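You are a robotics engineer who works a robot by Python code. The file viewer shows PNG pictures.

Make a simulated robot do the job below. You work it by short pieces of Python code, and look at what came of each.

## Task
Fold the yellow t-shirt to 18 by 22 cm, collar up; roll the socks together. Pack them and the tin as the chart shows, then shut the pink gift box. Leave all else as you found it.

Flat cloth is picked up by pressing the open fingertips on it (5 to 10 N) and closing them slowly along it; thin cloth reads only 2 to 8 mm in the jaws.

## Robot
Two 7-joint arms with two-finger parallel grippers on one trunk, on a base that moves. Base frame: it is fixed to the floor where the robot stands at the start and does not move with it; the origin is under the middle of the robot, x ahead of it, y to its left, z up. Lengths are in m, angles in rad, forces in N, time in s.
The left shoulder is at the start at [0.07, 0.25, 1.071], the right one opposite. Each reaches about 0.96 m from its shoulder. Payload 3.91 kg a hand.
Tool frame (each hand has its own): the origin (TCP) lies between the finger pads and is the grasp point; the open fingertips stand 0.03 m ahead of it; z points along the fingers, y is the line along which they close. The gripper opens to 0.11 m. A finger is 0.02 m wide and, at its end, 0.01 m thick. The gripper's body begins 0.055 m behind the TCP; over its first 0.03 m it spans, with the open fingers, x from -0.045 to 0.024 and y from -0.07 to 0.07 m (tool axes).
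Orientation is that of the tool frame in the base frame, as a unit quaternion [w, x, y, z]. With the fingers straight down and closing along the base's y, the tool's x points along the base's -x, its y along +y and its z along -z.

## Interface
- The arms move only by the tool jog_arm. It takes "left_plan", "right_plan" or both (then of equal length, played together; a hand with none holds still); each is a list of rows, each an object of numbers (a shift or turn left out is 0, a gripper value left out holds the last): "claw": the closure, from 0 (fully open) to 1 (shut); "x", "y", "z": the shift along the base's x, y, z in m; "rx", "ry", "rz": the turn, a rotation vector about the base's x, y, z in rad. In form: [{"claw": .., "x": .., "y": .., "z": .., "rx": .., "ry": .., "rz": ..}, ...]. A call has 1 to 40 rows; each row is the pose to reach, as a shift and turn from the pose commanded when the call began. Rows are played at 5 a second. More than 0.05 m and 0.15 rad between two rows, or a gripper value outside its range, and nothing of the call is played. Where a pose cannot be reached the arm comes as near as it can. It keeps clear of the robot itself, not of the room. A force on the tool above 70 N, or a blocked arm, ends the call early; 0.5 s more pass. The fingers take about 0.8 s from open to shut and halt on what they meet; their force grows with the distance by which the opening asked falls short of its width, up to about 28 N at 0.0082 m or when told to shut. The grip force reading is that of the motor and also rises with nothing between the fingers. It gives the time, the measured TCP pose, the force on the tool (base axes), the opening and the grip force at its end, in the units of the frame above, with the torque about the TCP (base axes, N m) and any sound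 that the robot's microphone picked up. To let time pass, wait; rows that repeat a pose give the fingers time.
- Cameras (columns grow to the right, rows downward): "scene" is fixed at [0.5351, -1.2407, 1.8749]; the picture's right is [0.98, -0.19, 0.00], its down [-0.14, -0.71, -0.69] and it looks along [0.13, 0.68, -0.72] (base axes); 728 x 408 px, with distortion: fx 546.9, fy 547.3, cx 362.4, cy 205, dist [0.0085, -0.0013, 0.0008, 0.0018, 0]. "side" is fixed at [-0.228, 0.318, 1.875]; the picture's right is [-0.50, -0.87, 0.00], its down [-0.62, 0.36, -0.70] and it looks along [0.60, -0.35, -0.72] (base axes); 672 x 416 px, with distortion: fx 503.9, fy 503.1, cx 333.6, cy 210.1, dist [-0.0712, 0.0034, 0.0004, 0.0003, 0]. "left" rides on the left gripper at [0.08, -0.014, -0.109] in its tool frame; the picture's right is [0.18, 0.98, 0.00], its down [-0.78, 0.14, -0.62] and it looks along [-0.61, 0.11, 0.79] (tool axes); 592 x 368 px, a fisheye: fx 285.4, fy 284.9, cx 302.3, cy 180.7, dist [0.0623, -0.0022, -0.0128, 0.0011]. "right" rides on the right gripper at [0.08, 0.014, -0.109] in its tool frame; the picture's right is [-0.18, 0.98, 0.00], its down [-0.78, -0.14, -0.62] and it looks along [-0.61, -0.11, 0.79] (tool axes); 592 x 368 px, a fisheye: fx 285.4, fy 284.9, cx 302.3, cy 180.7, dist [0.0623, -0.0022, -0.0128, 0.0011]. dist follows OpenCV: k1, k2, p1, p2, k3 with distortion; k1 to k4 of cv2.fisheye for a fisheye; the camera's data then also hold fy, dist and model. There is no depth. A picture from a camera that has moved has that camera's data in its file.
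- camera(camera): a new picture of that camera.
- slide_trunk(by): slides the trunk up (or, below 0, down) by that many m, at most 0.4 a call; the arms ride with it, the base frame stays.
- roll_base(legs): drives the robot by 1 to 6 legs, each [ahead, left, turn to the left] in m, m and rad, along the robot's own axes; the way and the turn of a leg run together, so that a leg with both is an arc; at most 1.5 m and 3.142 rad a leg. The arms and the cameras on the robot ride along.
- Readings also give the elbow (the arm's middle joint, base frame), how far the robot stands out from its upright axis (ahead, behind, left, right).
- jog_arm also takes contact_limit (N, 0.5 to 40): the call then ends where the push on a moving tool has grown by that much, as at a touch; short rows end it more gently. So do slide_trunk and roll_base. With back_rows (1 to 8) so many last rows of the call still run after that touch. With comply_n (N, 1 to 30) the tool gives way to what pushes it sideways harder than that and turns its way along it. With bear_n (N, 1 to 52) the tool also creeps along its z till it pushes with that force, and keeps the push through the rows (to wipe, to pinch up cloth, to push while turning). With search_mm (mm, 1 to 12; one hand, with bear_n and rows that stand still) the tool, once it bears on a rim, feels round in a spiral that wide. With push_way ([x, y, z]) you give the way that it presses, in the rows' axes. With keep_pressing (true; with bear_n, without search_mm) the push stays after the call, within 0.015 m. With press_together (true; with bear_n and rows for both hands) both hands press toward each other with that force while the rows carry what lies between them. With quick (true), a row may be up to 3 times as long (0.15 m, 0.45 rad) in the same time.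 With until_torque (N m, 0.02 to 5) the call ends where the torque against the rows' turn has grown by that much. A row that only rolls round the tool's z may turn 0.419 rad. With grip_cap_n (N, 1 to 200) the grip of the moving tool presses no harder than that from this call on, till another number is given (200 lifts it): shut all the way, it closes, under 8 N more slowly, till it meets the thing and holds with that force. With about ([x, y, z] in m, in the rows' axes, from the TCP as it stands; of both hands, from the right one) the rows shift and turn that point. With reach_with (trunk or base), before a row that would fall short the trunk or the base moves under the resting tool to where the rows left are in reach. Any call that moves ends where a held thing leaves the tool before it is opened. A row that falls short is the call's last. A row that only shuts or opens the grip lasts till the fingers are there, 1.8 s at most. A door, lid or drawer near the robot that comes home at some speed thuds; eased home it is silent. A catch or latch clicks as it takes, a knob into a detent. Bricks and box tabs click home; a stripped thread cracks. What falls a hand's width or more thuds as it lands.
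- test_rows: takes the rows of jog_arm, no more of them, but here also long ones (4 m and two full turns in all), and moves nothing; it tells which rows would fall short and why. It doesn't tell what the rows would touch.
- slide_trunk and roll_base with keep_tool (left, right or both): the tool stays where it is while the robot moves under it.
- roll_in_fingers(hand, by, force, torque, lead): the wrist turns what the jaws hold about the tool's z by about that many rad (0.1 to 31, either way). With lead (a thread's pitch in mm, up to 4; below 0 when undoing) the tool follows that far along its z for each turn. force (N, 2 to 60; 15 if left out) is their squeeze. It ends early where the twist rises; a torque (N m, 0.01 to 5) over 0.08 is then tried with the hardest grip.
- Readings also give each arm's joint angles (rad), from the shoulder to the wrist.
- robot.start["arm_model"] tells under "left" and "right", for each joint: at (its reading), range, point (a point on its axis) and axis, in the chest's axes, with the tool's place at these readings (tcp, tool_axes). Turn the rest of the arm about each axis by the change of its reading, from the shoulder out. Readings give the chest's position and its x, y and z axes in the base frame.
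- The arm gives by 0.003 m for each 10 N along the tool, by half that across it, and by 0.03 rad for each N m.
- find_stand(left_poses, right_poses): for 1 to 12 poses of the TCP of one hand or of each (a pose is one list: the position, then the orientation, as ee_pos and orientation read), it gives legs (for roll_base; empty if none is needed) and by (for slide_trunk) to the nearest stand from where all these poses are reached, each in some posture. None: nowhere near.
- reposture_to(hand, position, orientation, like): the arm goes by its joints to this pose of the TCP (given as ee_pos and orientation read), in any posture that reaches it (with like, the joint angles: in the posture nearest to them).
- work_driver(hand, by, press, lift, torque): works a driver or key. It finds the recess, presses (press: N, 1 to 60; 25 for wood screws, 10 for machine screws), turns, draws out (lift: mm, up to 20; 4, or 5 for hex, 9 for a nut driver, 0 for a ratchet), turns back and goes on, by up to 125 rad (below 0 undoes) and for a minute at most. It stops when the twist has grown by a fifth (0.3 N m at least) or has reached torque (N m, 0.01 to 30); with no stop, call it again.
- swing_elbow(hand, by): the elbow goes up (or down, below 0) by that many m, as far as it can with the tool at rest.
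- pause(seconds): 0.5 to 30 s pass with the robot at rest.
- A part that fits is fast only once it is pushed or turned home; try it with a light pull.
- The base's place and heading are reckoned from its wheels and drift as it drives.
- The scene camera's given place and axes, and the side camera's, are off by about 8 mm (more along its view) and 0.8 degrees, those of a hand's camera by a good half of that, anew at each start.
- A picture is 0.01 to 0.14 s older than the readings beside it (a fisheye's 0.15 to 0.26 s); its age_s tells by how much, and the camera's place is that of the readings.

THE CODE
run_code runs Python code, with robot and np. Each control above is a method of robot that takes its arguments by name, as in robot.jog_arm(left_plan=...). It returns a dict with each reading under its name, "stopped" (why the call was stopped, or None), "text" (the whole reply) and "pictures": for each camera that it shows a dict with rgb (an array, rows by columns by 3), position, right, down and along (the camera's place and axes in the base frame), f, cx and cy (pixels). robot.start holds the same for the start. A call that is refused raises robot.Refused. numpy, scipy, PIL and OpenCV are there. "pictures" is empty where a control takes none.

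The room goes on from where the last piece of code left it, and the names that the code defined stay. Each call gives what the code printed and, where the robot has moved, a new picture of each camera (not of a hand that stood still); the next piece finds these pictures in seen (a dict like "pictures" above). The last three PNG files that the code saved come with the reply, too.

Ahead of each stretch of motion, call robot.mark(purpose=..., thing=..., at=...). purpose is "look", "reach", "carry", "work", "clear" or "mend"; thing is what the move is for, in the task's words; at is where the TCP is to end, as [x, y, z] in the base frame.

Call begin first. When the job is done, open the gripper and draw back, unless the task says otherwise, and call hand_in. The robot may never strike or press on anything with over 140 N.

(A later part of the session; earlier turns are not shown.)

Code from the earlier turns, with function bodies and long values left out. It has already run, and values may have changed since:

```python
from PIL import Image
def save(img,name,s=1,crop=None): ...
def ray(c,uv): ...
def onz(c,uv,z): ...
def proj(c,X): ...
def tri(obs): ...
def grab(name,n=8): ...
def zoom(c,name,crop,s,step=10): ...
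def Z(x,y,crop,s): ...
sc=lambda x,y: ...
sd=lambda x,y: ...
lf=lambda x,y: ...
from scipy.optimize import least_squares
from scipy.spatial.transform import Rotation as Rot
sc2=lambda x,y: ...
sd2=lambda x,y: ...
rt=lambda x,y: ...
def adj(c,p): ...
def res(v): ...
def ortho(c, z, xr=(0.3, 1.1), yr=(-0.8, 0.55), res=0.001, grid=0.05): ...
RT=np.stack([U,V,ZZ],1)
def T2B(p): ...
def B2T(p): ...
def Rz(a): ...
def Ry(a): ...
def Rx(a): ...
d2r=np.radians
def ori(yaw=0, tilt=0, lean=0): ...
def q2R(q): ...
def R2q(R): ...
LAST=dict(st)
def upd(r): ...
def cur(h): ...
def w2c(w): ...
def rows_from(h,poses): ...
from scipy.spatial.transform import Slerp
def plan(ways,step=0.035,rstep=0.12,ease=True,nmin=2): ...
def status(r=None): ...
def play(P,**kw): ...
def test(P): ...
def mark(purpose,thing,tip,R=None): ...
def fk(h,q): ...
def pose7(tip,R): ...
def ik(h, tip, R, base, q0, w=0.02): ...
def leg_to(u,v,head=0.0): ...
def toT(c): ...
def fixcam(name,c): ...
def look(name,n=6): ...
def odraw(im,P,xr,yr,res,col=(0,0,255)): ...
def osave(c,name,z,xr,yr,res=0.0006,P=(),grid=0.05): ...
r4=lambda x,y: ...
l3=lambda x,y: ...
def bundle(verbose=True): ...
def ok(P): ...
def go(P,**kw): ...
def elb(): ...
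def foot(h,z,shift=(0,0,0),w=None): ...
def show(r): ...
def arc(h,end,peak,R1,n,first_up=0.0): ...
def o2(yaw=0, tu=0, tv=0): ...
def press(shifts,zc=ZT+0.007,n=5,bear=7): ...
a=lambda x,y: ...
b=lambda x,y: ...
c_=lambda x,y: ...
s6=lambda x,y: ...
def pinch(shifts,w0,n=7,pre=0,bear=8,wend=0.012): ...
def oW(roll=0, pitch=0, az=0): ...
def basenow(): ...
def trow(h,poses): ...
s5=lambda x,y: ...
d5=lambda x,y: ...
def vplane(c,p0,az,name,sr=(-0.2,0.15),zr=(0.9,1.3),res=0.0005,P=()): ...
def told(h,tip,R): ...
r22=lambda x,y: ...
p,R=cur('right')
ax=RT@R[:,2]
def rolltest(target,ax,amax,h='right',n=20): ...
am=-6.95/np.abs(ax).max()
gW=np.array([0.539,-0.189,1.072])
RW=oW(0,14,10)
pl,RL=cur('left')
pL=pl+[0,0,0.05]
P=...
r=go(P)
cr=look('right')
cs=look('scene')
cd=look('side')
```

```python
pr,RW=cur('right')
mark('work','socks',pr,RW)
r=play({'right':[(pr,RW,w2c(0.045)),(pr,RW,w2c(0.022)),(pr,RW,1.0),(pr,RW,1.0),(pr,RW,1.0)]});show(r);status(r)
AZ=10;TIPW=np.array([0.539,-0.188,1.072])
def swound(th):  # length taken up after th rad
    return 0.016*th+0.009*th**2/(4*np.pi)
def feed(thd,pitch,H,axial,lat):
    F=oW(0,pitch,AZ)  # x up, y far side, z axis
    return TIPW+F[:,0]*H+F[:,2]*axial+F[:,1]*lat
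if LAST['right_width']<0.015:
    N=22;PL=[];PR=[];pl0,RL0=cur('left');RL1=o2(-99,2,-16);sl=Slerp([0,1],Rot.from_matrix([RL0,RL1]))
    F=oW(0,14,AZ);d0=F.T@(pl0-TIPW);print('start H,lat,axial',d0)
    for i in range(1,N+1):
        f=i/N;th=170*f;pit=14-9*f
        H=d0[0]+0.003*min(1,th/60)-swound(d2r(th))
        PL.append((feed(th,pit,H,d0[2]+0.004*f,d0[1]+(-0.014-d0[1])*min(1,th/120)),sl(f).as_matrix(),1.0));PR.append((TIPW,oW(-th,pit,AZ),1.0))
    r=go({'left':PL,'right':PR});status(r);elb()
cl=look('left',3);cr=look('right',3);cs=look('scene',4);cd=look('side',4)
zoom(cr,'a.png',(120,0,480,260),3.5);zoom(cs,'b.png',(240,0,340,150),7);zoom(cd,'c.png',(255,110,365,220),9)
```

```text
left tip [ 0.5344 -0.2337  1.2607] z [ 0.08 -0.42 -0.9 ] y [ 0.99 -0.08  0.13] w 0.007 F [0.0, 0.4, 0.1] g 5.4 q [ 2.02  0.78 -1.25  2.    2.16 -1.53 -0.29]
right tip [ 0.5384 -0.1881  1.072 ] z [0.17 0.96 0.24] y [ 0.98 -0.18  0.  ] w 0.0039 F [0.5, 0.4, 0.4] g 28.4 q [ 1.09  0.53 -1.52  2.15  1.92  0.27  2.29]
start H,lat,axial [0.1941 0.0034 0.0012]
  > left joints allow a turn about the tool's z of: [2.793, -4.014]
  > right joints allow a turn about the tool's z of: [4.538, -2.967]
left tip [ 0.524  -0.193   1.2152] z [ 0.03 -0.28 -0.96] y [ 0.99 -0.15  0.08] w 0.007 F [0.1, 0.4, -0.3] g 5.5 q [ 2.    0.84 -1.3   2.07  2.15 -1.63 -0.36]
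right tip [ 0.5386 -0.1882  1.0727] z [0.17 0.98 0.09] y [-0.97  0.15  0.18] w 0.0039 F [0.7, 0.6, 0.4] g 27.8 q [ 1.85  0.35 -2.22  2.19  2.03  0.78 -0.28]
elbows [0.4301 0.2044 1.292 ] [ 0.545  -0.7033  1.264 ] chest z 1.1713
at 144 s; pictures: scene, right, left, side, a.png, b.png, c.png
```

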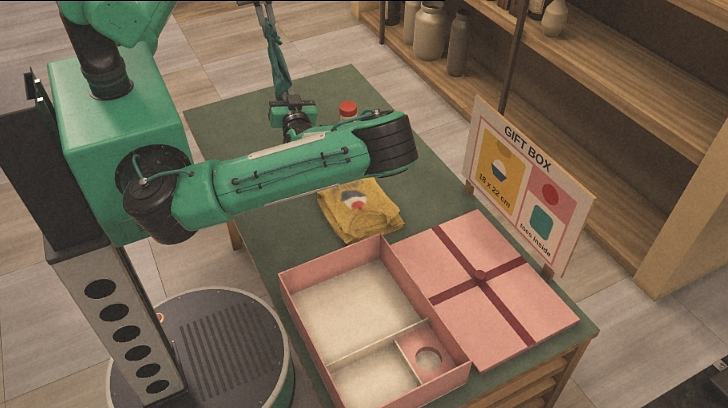

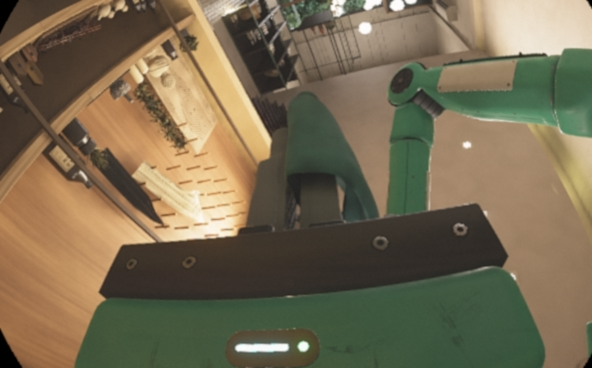

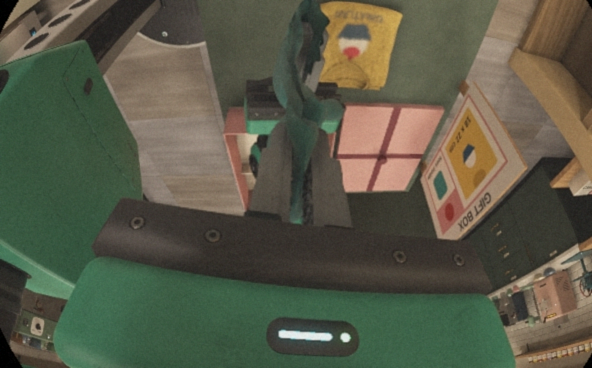

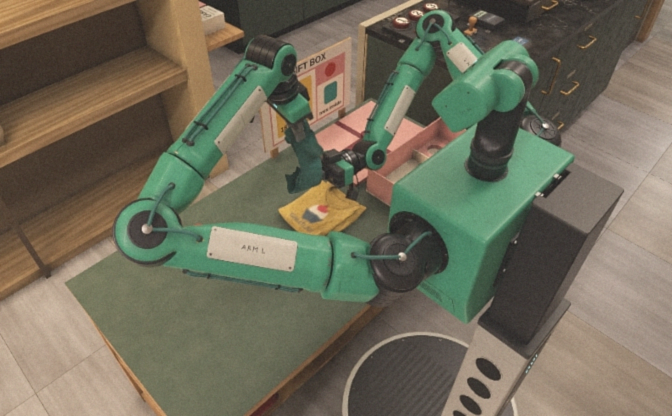

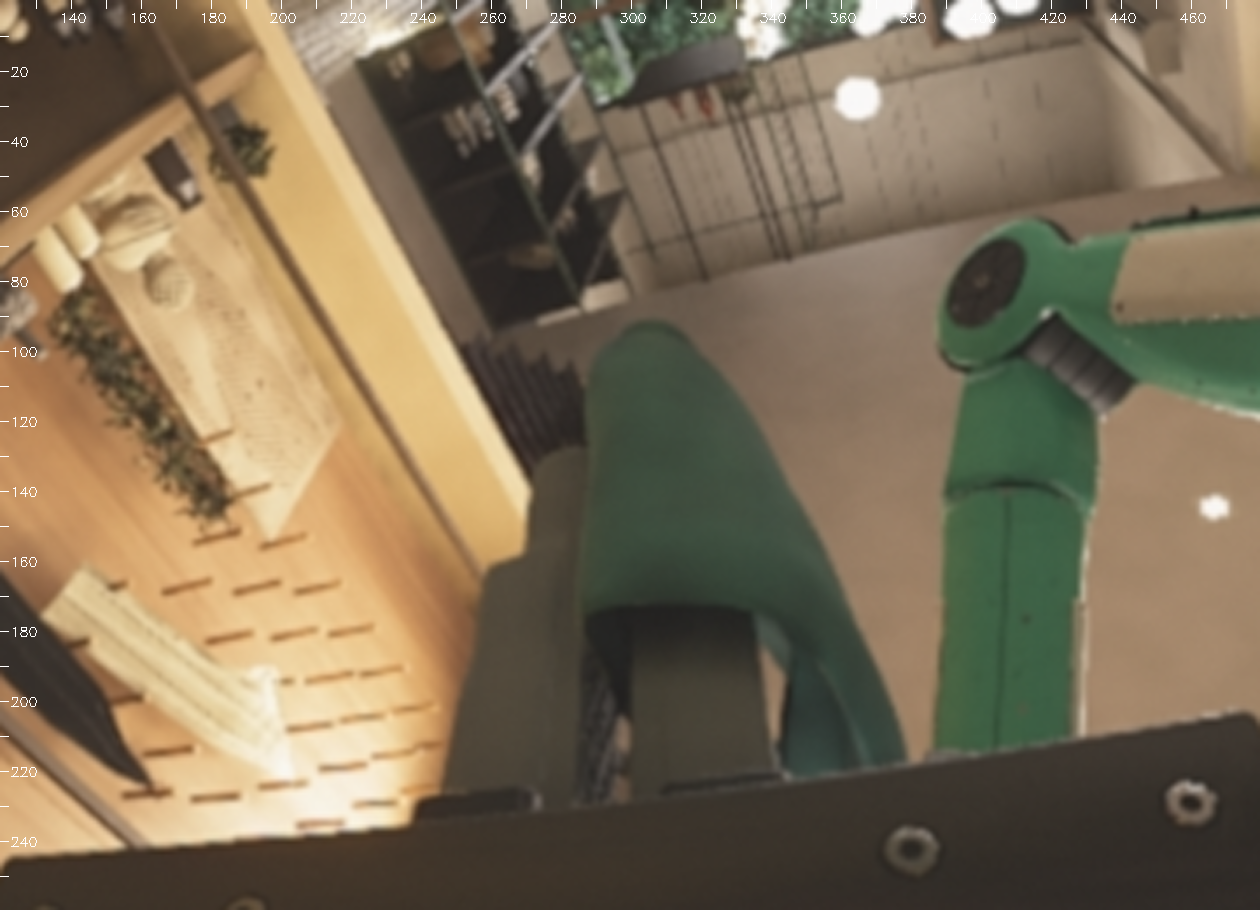

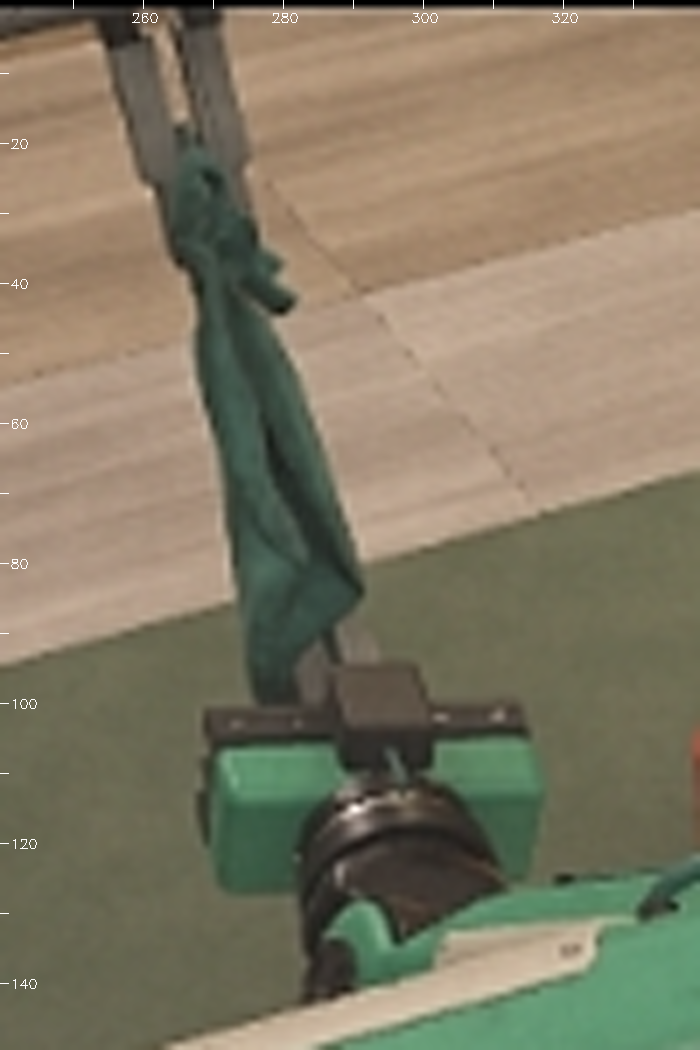

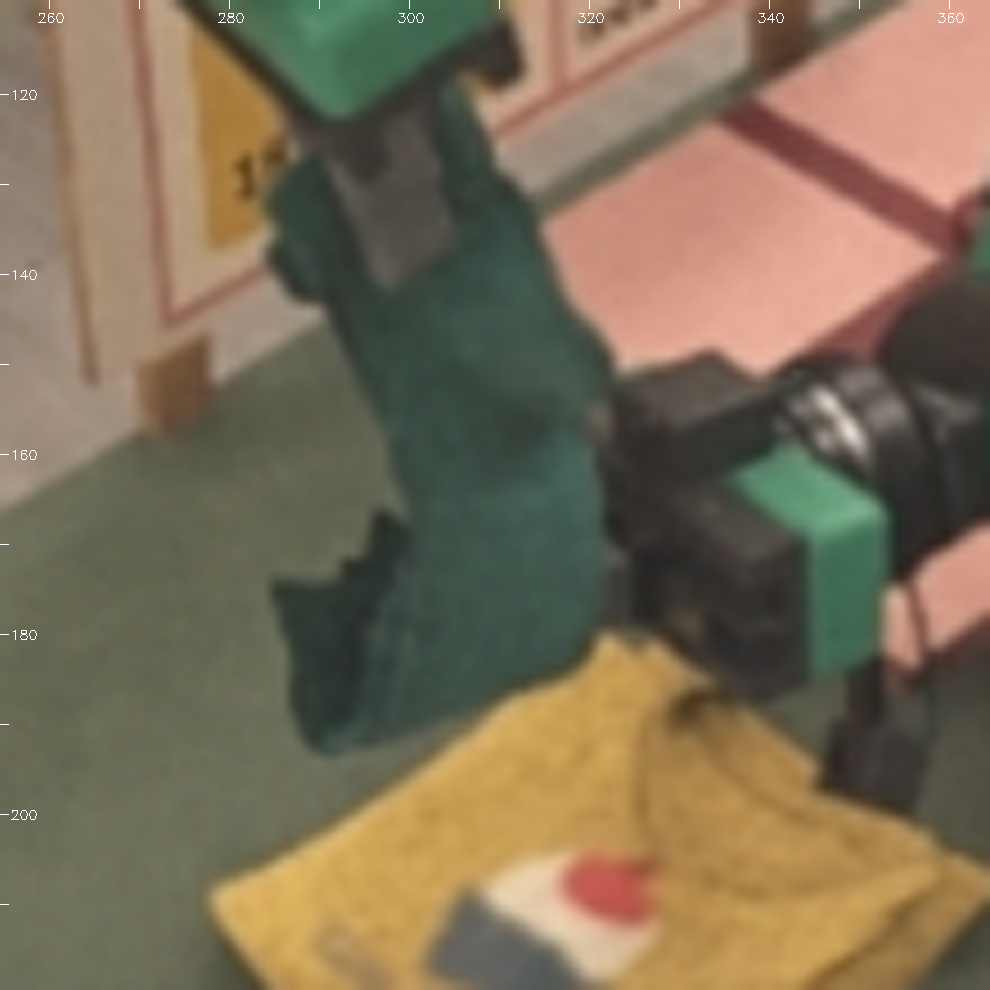

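```python
p,R=cur('right');ax=RT@R[:,2];print(rolltest(p,ax,-6.0,n=24))
def wind(th0,th1,N,ax0,ax1,lat0,lat1,RL1,dH=0.0):
    PL=[];PR=[];pl0,RL0=cur('left');sl=Slerp([0,1],Rot.from_matrix([RL0,RL1]));F=oW(0,5,AZ);d0=F.T@(pl0-TIPW)
    for i in range(1,N+1):
        f=i/N;th=th0+(th1-th0)*f
        H=d0[0]-(swound(d2r(th))-swound(d2r(th0)))+dH*f
        PL.append((feed(th,5,H,ax0+(ax1-ax0)*f,lat0+(lat1-lat0)*f),sl(f).as_matrix(),1.0));PR.append((TIPW,oW(-th,5,AZ),1.0))
    return {'left':PL,'right':PR}
P=wind(170,330,18,0.005,0.0,-0.014,-0.018,o2(-100,0,-10),dH=0.002)
r=go(P);status(r);elb()
cl=look('left',3);cr=look('right',3);cs=look('scene',4);cd=look('side',4)
zoom(cr,'a.png',(120,0,480,260),3.5);zoom(cl,'b.png',(160,0,440,240),4);zoom(cd,'c.png',(255,110,365,220),9)
```

```text
right hand would fall short: row 14, 15, 16, 17, 18, 19, 20, 21, 22, 23, 24, 25 (row 14: joint 3, 7 at its end (1 is at the shoulder); short by 0.001 m and 0.244 rad; another posture of the arm reaches the last pose; with reach_with the robot looks for a place from which the rows are in reach)
  > left joints allow a turn about the tool's z of: [2.793, -4.014]
  > right joints allow a turn about the tool's z of: [6.283, -0.175]
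left tip [ 0.5192 -0.1927  1.1556] z [-0.   -0.17 -0.98] y [ 0.99 -0.17  0.03] w 0.007 F [0.3, 0.2, -0.1] g 5.5 q [ 1.94  0.81 -1.37  2.14  2.07 -1.64 -0.32]
right tip [ 0.5386 -0.1869  1.0713] z [0.17 0.98 0.09] y [ 0.86 -0.11 -0.49] w 0.0039 F [0.5, 0.6, 0.5] g 27.6 q [ 1.96  0.26 -2.34  2.19  2.04  0.91 -3.  ]
elbows [0.4446 0.1963 1.278 ] [ 0.5415 -0.6699  1.305 ] chest z 1.171
at 149 s; pictures: scene, right, left, side, a.png, b.png, c.png
```

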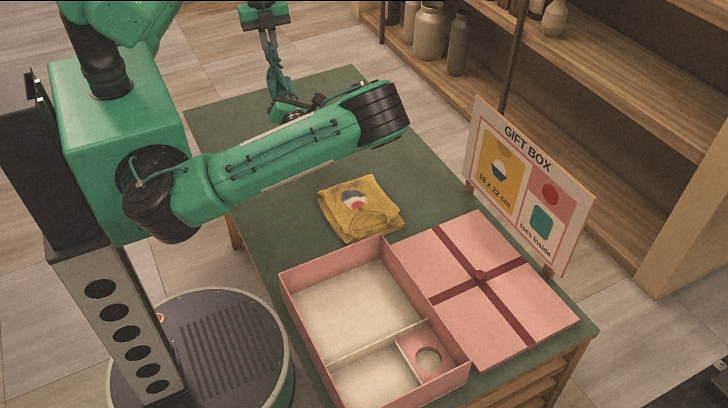

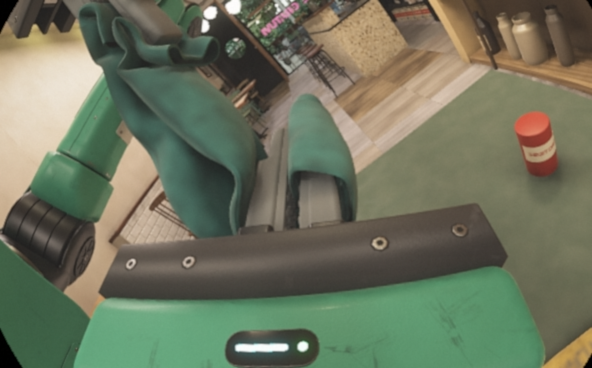

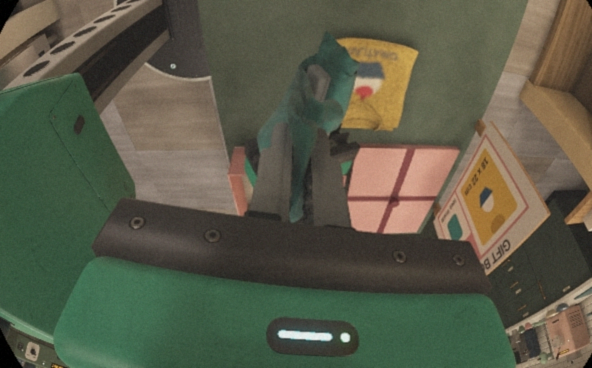

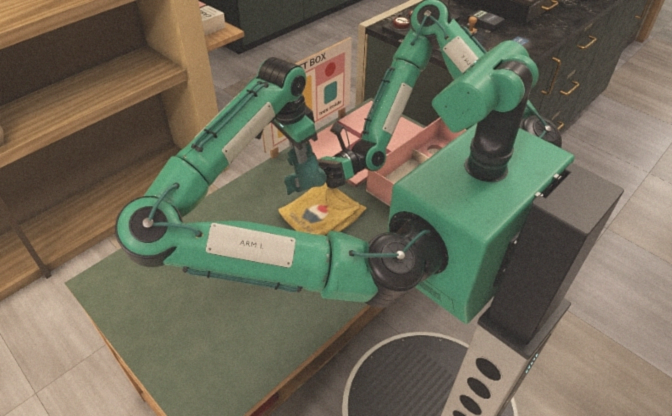

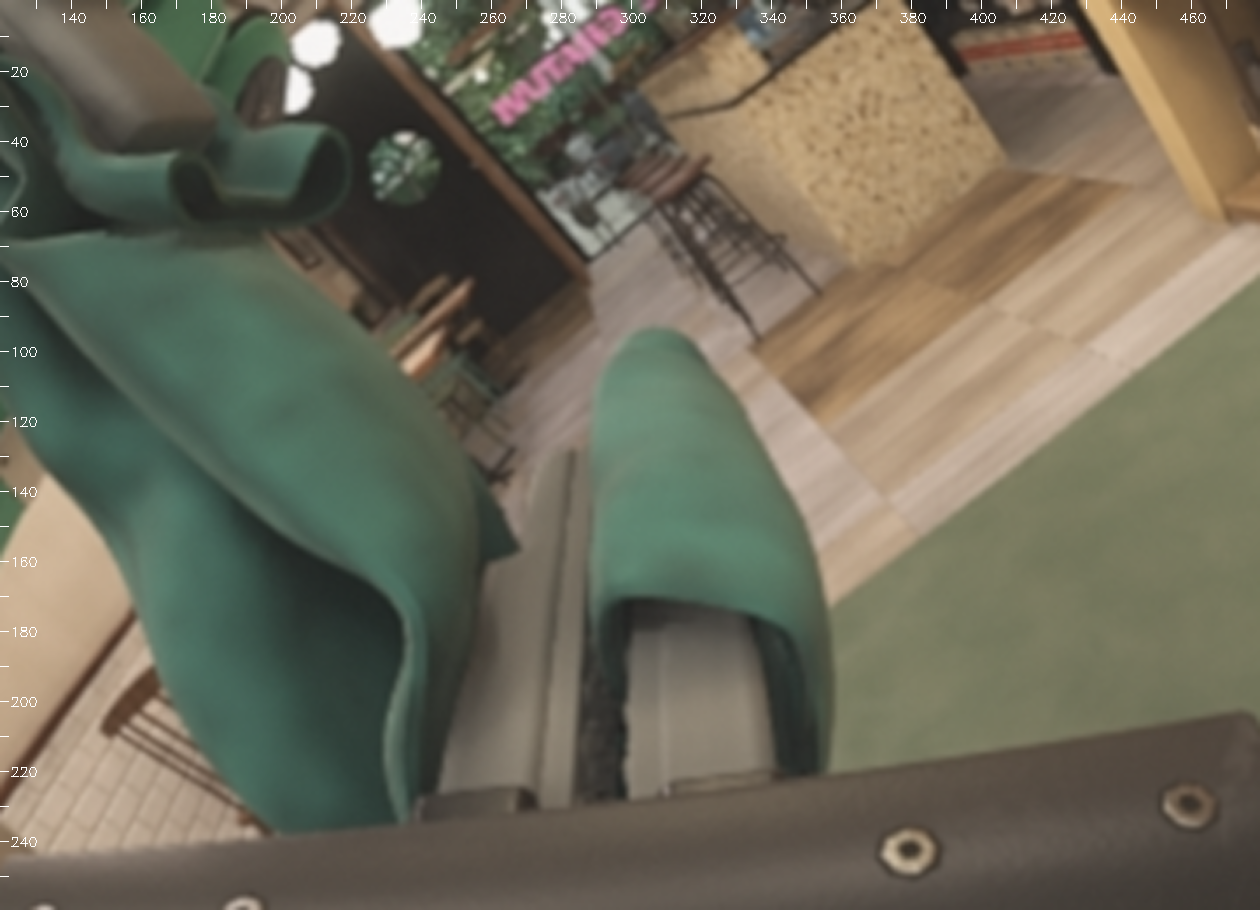

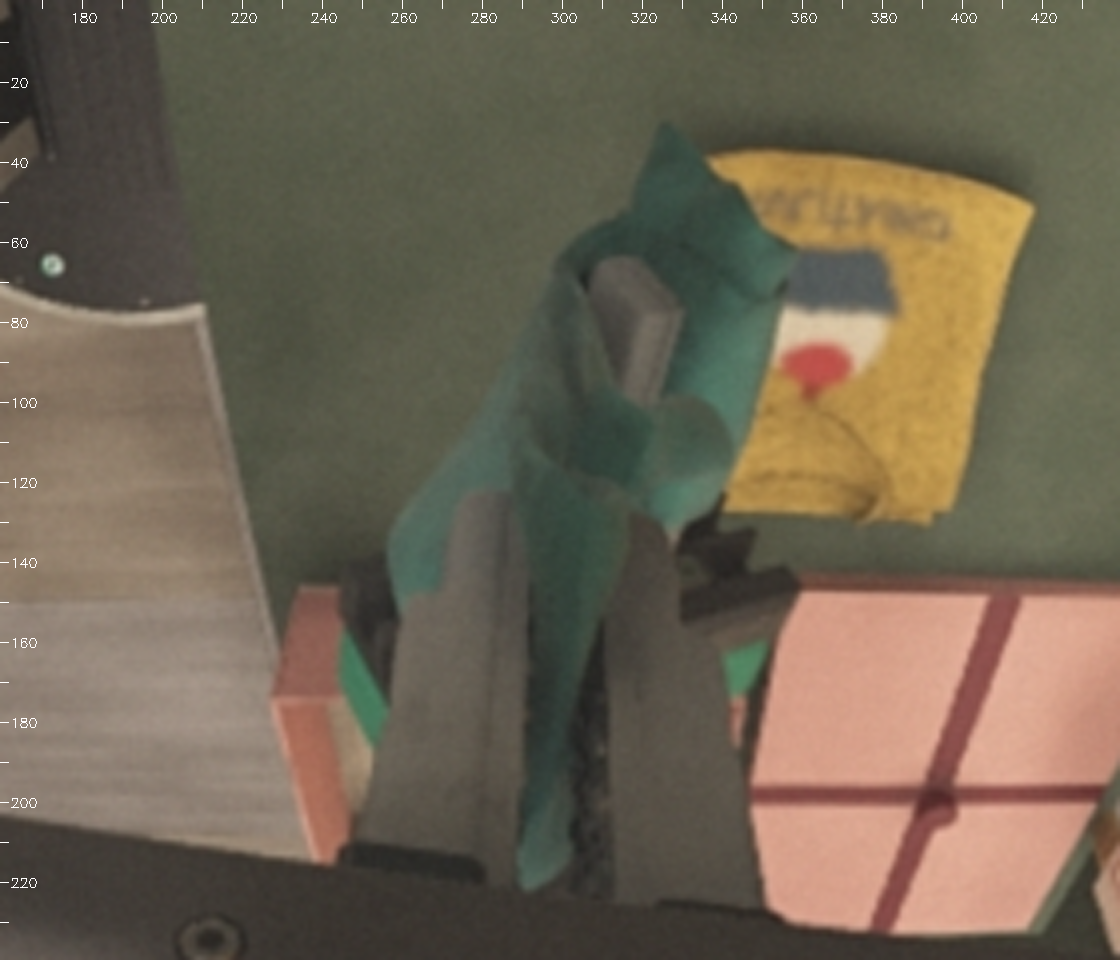

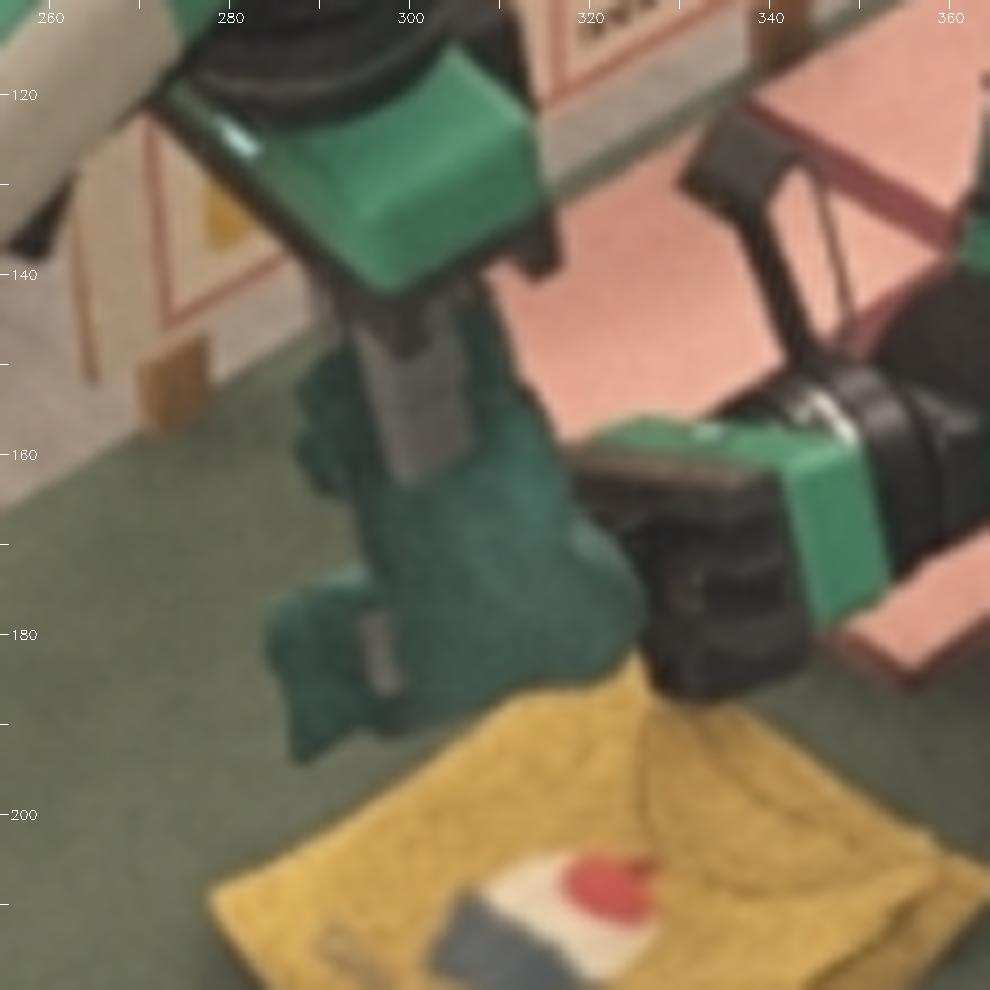

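```python
def ikz(h,tip,R,base,q0,ez):
    Rb=Rz(base[2]);o=np.array([base[0]+.003,base[1],base[3]]);p=Rb.T@(np.array(tip)-.03*R[:,2]-o);Rr=Rb.T@R
    def f(q):
        a,b,J=fk(h,q);return np.r_[(a-p)*10,Rot.from_matrix(b@Rr.T).as_rotvec()*2,(J[3][2]+o[2]-ez)*10,0.002*(q-q0)]
    s_=least_squares(f,q0,max_nfev=200);return s_.x,np.abs(s_.fun[:7]).max()
base=basenow();p,R=cur('right');q=np.array(LAST['right_joint angles'])
for ez in np.arange(1.30,0.97,-0.02):
    q,e=ikz('right',p,R,base,q,ez);print(round(ez,2),q.round(2),round(e,4))
```

```text
1.3 [ 1.94  0.28 -2.33  2.19  2.03  0.9  -3.01] 0.0
1.28 [ 1.89  0.33 -2.28  2.19  2.02  0.83 -3.05] 0.0
1.26 [ 1.83  0.37 -2.22  2.19  2.02  0.77 -3.09] 0.0
1.24 [ 1.78  0.4  -2.16  2.19  2.03  0.71 -3.13] 0.0
1.22 [ 1.73  0.43 -2.11  2.19  2.03  0.65 -3.18] 0.0
1.2 [ 1.67  0.46 -2.05  2.19  2.05  0.6  -3.22] 0.0
1.18 [ 1.61  0.49 -1.99  2.19  2.06  0.55 -3.28] 0.0
1.16 [ 1.55  0.51 -1.92  2.19  2.09  0.49 -3.33] 0.0
1.14 [ 1.49  0.52 -1.86  2.19  2.12  0.44 -3.4 ] 0.0
1.12 [ 1.43  0.54 -1.8   2.19  2.17  0.39 -3.48] 0.0
1.1 [ 1.37  0.55 -1.73  2.19  2.23  0.35 -3.57] 0.0
1.08 [ 1.31  0.56 -1.67  2.19  2.32  0.3  -3.69] 0.0
1.06 [ 1.24  0.56 -1.6   2.19  2.44  0.26 -3.84] 0.0
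1.04 [ 1.18  0.56 -1.53  2.19  2.61  0.23 -4.04] 0.0
1.02 [ 1.11  0.55 -1.46  2.19  2.83  0.2  -4.3 ] 0.0
1.0 [ 1.05  0.55 -1.4   2.19  3.11  0.19 -4.61] 0.0
0.98 [ 0.98  0.53 -1.33  2.19  3.39  0.2  -4.92] 0.0
at 149 s; pictures: none, as the robot has not moved
```

```python
for az in(-2,-8,-15):
    q=np.array(LAST['right_joint angles']);print('az',az)
    for ez in (1.30,1.24,1.18,1.14,1.10,1.07,1.04,1.01):
        q,e=ikz('right',p,oW(-330,5,az),base,q,ez);print('  ',round(ez,2),q.round(2),round(e,4))
for az,pit in((-8,5),(-15,5),(-15,-10),(-25,-10),(-20,-20)):
    L=[(TIPW,oW(-330,5+(pit-5)*f,10+(az-10)*f)) for f in(.25,.5,.75,1)]+[(TIPW,oW(-330-10*i,pit,az)) for i in range(1,16)]
    print(az,pit,trow('right',L)[:200])
```

```text
az -2
   1.3 [ 1.94  0.3  -2.34  2.08  1.64  0.82 -2.64] 0.0
   1.24 [ 1.78  0.42 -2.16  2.08  1.53  0.62 -2.64] 0.0
   1.18 [ 1.61  0.5  -1.96  2.08  1.41  0.43 -2.61] 0.0
   1.14 [ 1.49  0.54 -1.83  2.08  1.28  0.32 -2.53] 0.0
   1.1 [ 1.37  0.56 -1.69  2.08  1.05  0.21 -2.36] 0.0
   1.07 [ 1.27  0.56 -1.59  2.08  0.69  0.14 -2.04] 0.0
   1.04 [ 1.18  0.56 -1.48  2.08 -0.02  0.11 -1.37] 0.0
   1.01 [ 1.08  0.55 -1.37  2.08 -0.72  0.15 -0.71] 0.0
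az -8
   1.3 [ 1.94  0.29 -2.35  2.01  1.44  0.84 -2.46] 0.0
   1.24 [ 1.78  0.41 -2.15  2.01  1.28  0.64 -2.39] 0.0
   1.18 [ 1.61  0.49 -1.96  2.01  1.06  0.46 -2.25] 0.0
   1.14 [ 1.49  0.53 -1.82  2.01  0.84  0.37 -2.08] 0.0
   1.1 [ 1.37  0.55 -1.68  2.01  0.51  0.3  -1.8 ] 0.0
   1.07 [ 1.27  0.55 -1.57  2.01  0.17  0.27 -1.51] 0.0
   1.04 [ 1.18  0.55 -1.46  2.01 -0.2   0.27 -1.17] 0.0
   1.01 [ 1.08  0.53 -1.35  2.01 -0.54  0.3  -0.87] 0.0
az -15
   1.3 [ 1.94  0.27 -2.36  1.93  1.25  0.9  -2.27] 0.0
   1.24 [ 1.78  0.39 -2.15  1.93  1.03  0.71 -2.14] 0.0
   1.18 [ 1.61  0.47 -1.95  1.93  0.76  0.56 -1.95] 0.0
   1.14 [ 1.49  0.5  -1.81  1.93  0.52  0.49 -1.76] 0.0
   1.1 [ 1.37  0.52 -1.66  1.93  0.24  0.45 -1.52] 0.0
   1.07 [ 1.28  0.52 -1.55  1.93  0.    0.44 -1.32] 0.0
   1.04 [ 1.18  0.52 -1.44  1.93 -0.24  0.45 -1.11] 0.0
   1.01 [ 1.09  0.5  -1.33  1.93 -0.47  0.48 -0.92] 0.0
-8 5 every row is in reach
-15 5 every row is in reach
-15 -10 every row is in reach
-25 -10 every row is in reach
-20 -20 every row is in reach
at 152 s; pictures: scene, side
```

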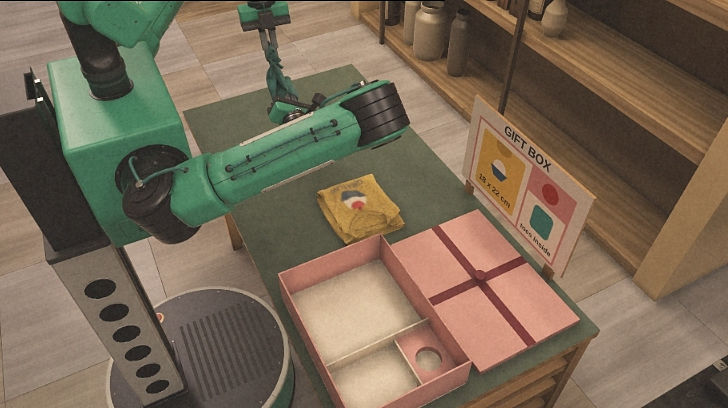

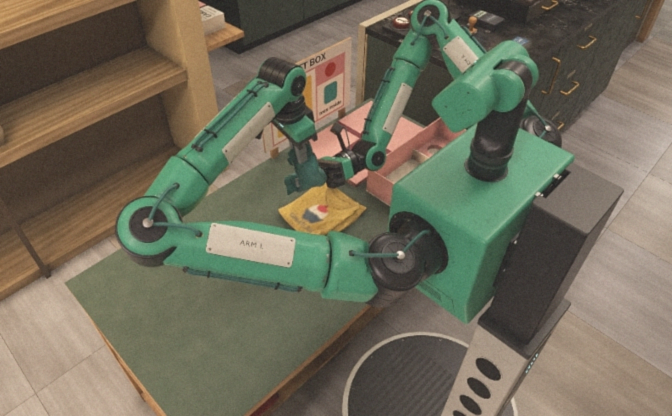

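```python
pl0,RL0=cur('left');F0=oW(0,5,10);d0=F0.T@(pl0-TIPW);print(d0)
N=16;PL=[];PR=[];rho=0.023;free0=np.sqrt(max(d0[0]**2+d0[1]**2-rho**2,0))
for i in range(1,N+1):
    f=i/N;g=min(1,f*2);th=330+55*f;az=10-13*g;pit=5-8*g
    phi=d2r(85)*max(0,(f-0.3)/0.7)   # how far the left hand has gone over
    free=free0+0.003-rho*d2r(th-330)-rho*phi
    H=rho*np.sin(phi)+free*np.cos(phi)+0.006*np.sin(phi);lat=-rho*np.cos(phi)+free*np.sin(phi)+0.004*(1-g)
    F=oW(0,pit,az)
    PL.append((TIPW+F[:,0]*H+F[:,1]*lat+F[:,2]*0.001,o2(-100+13*g,-20*max(0,(f-0.3)/0.7),-10),1.0));PR.append((TIPW,oW(-th,pit,az),1.0))
print(H,lat,free)
mark('work','socks',PL[-1][0],PL[-1][1])
r=go({'left':PL,'right':PR});status(r);elb()
cl=look('left',3);cr=look('right',3);cs=look('scene',4);cd=look('side',4)
zoom(cr,'a.png',(120,0,480,260),3.5);zoom(cl,'b.png',(160,0,440,240),4);zoom(cd,'c.png',(255,110,365,220),9)
```

```text
[ 0.0839 -0.0186 -0.0008]
0.03147401714699884 0.0275349125002642 0.029652330653881745
NOT RUN: right hand would fall short: row 10, 11, 12, 13, 14, 15, 16 (row 10: joint 3, 7 at its end (1 is at the shoulder); short by 0.002 m and 0.07 rad; another posture of the arm reaches the last pose; with reach_with the robot looks for a place from which the rows are in reach)
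left tip [ 0.5192 -0.1927  1.1556] z [-0.   -0.17 -0.98] y [ 0.99 -0.17  0.03] w 0.007 F [0.3, 0.2, -0.1] g 5.5 q [ 1.94  0.81 -1.37  2.14  2.07 -1.64 -0.32]
right tip [ 0.5386 -0.1869  1.0713] z [0.17 0.98 0.09] y [ 0.86 -0.11 -0.49] w 0.0039 F [0.5, 0.6, 0.5] g 27.6 q [ 1.96  0.26 -2.34  2.19  2.04  0.91 -3.  ]
elbows [0.4446 0.1963 1.278 ] [ 0.5415 -0.6699  1.305 ] chest z 1.171
at 152 s; pictures: scene, side, a.png, b.png, c.png
```

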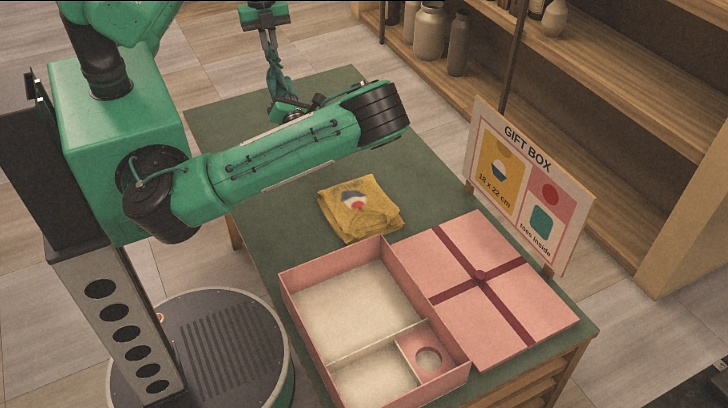

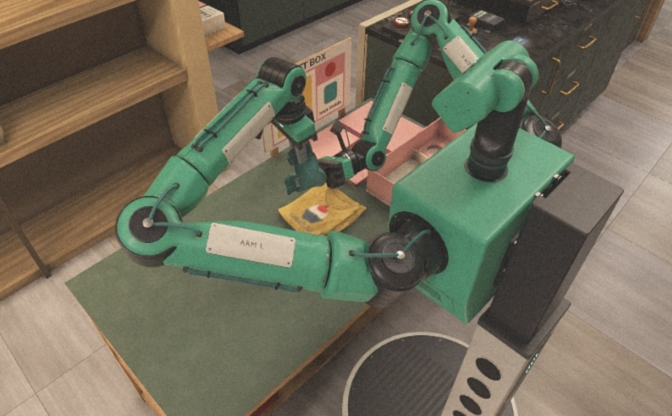

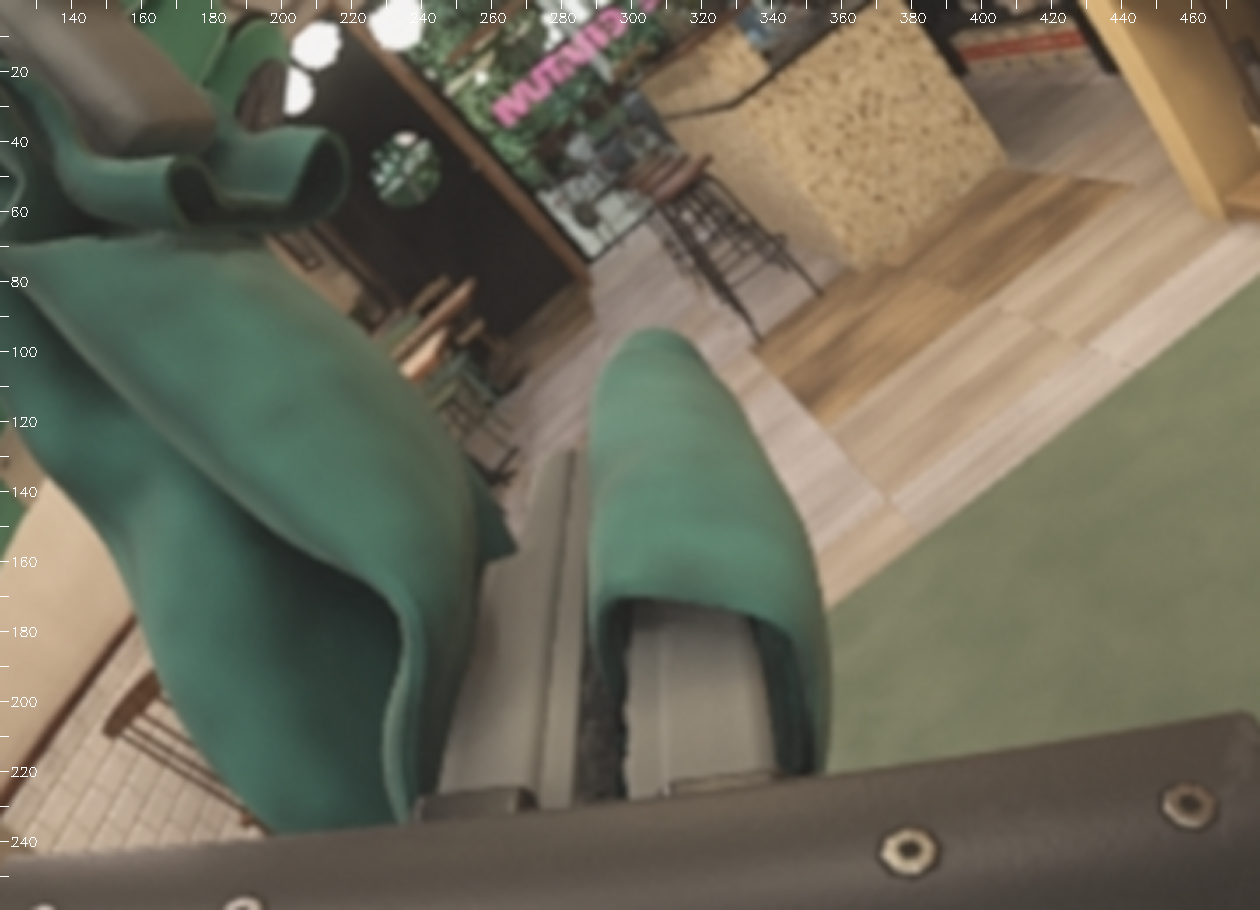

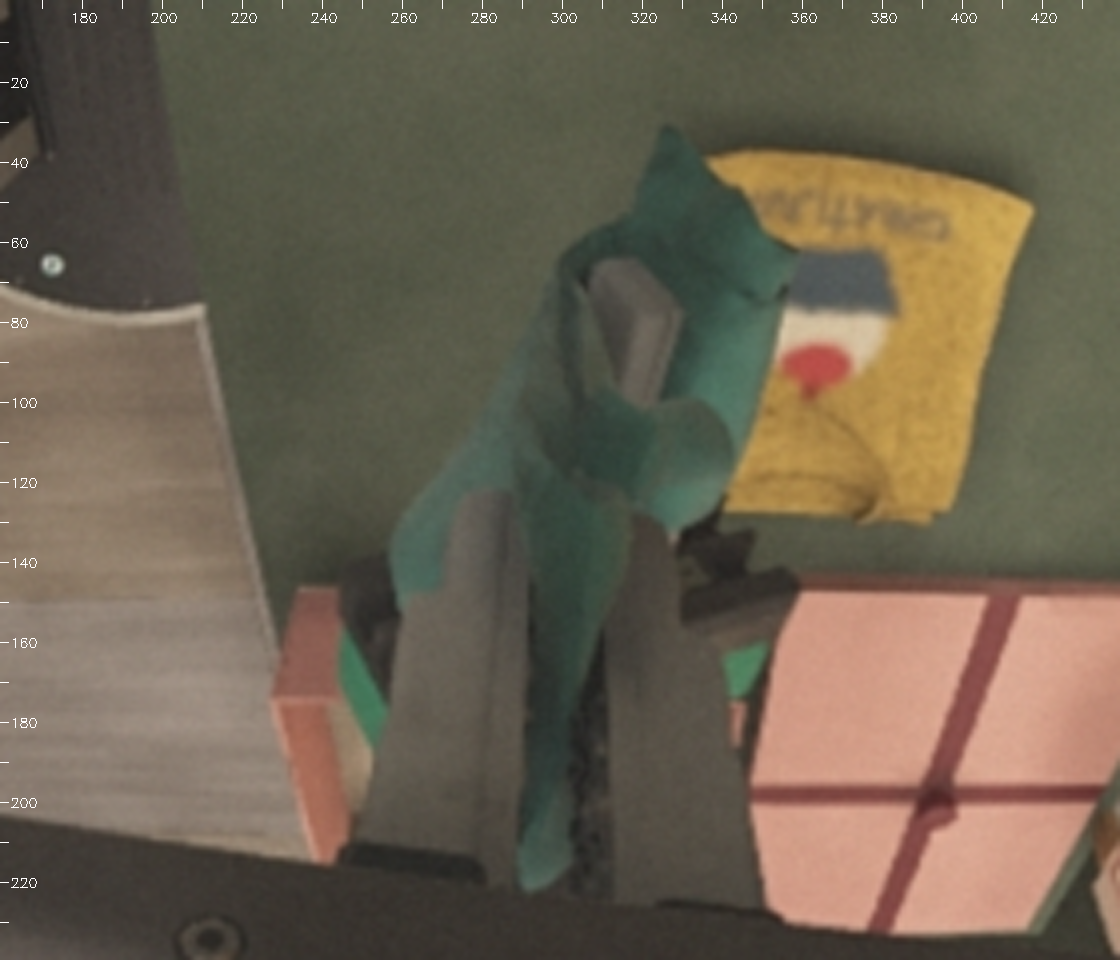

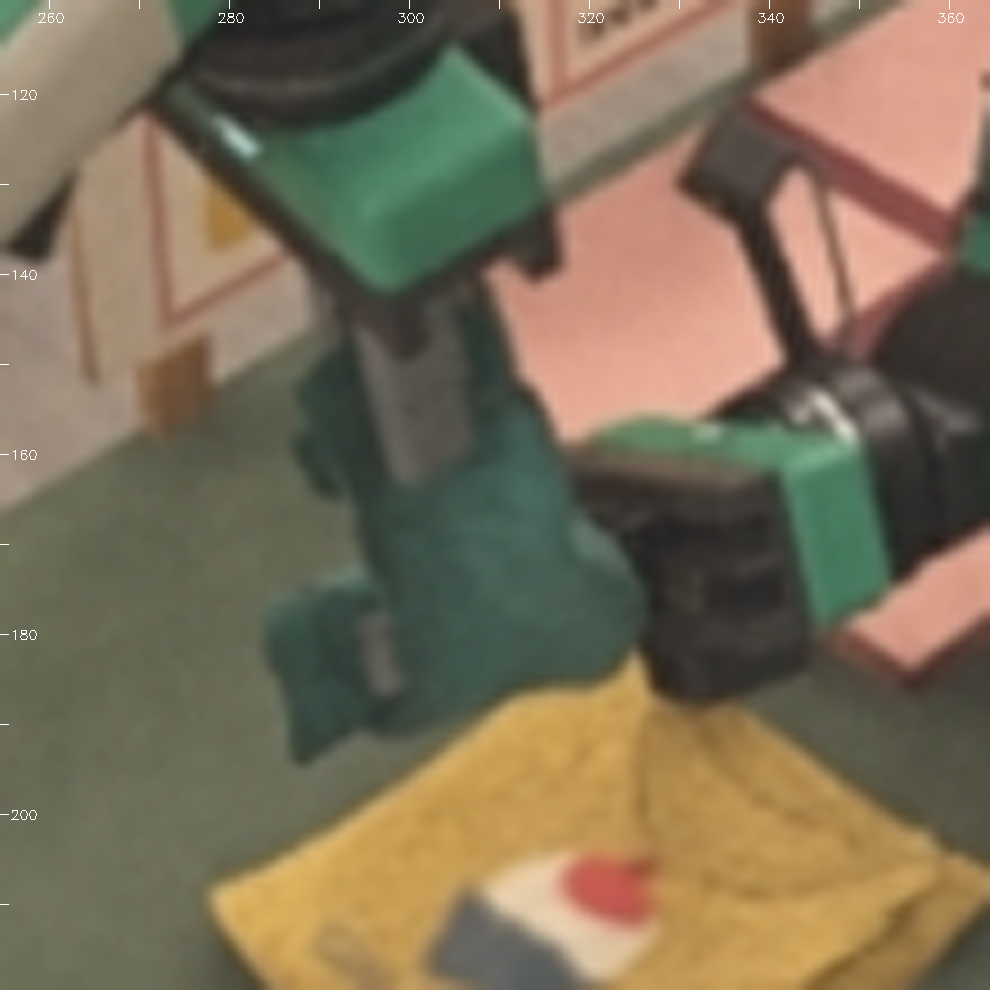

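```python
import inspect
status();elb()
cs=look('scene');cd=look('side');cl=look('left');cr=look('right')
print(proj(cs,TIPW),proj(cd,TIPW))
a=np.array(proj(cs,TIPW)).ravel().astype(int);b=np.array(proj(cd,TIPW)).ravel().astype(int)
zoom(cs,'a.png',(max(a[0]-80,0),max(a[1]-80,0),a[0]+80,a[1]+60),5)
zoom(cd,'b.png',(b[0]-80,b[1]-80,b[0]+80,b[1]+60),5)
Image.fromarray(np.hstack([cl['rgb'],cr['rgb']])).save('c.png')
```

```text
left tip [ 0.5192 -0.1927  1.1556] z [-0.   -0.17 -0.98] y [ 0.99 -0.17  0.03] w 0.007 F [0.3, 0.2, -0.1] g 5.5 q [ 1.94  0.81 -1.37  2.14  2.07 -1.64 -0.32]
right tip [ 0.5386 -0.1869  1.0713] z [0.17 0.98 0.09] y [ 0.86 -0.11 -0.49] w 0.0039 F [0.5, 0.6, 0.5] g 27.6 q [ 1.96  0.26 -2.34  2.19  2.04  0.91 -3.  ]
elbows [0.4446 0.1963 1.278 ] [ 0.5415 -0.6699  1.305 ] chest z 1.171
[[281.7602  86.1878]] [[295.1282 183.3251]]
at 156 s; pictures: a.png, b.png, c.png
```

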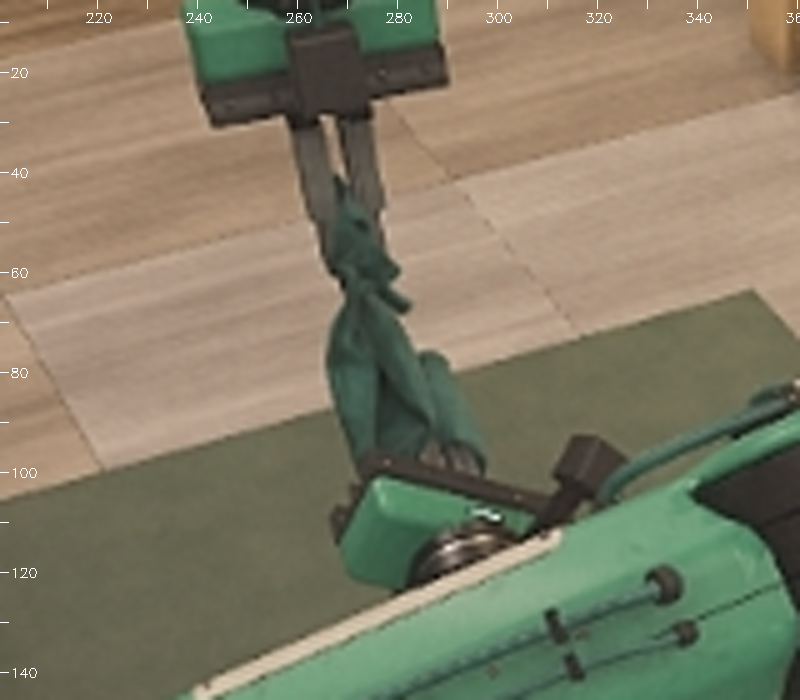

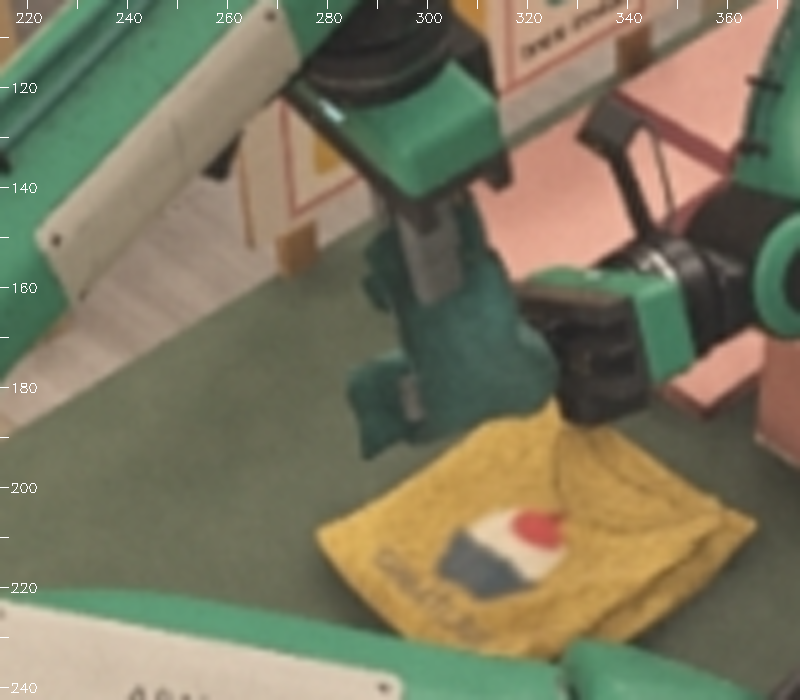

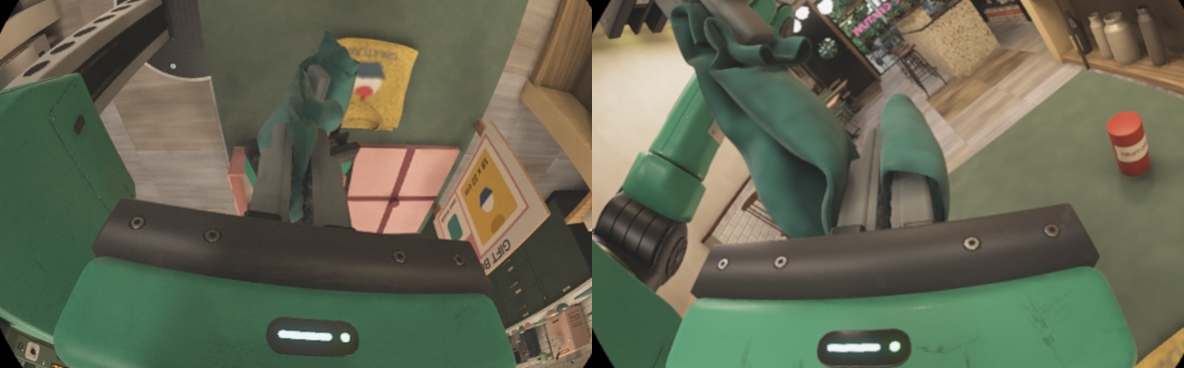

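```python
AZ2=-8
pl0,RL0=cur('left');F0=oW(0,5,10);d0=F0.T@(pl0-TIPW);print(d0)
rho=0.025;free0=np.sqrt(d0[0]**2+d0[1]**2-rho**2);phi0=np.arctan2(d0[1],d0[0])+np.arctan2(rho,free0);print(free0,np.degrees(phi0))
def phaseA(N=11,phi1=95,tu=-32):
    PL=[];PR=[];sl=Slerp([0,1],Rot.from_matrix([RL0,o2(-90-AZ2,tu,-8)]))
    for i in range(1,N+1):
        f=i/N;g=0.5*f+0.5*(0.5-0.5*np.cos(np.pi*f))
        az=10+(AZ2-10)*g;F=oW(0,5,az);phi=phi0+(d2r(phi1)-phi0)*g;free=free0-rho*(phi-phi0)
        lat=-rho*np.cos(phi)+free*np.sin(phi);H=rho*np.sin(phi)+free*np.cos(phi)
        PL.append((TIPW+F@np.array([H,lat,d0[2]-0.002*g]),sl(g).as_matrix(),1.0));PR.append((TIPW,oW(-330,5,az),1.0))
    return {'left':PL,'right':PR}
PA=phaseA()
print(PA['left'][-1][0])
ext=[(TIPW,oW(-330-a,5,AZ2),1.0) for a in range(10,161,10)]
print(robot.test_rows(left_plan=rows_from('left',PA['left']+[PA['left'][-1]]*len(ext)),right_plan=rows_from('right',PA['right']+ext))['text'])
```

```text
[ 0.0839 -0.0186 -0.0008]
0.08227054594609695 4.382979798491725
[ 0.584  -0.1864  1.0929]
every row is in reach
at 158 s; pictures: scene, side
```

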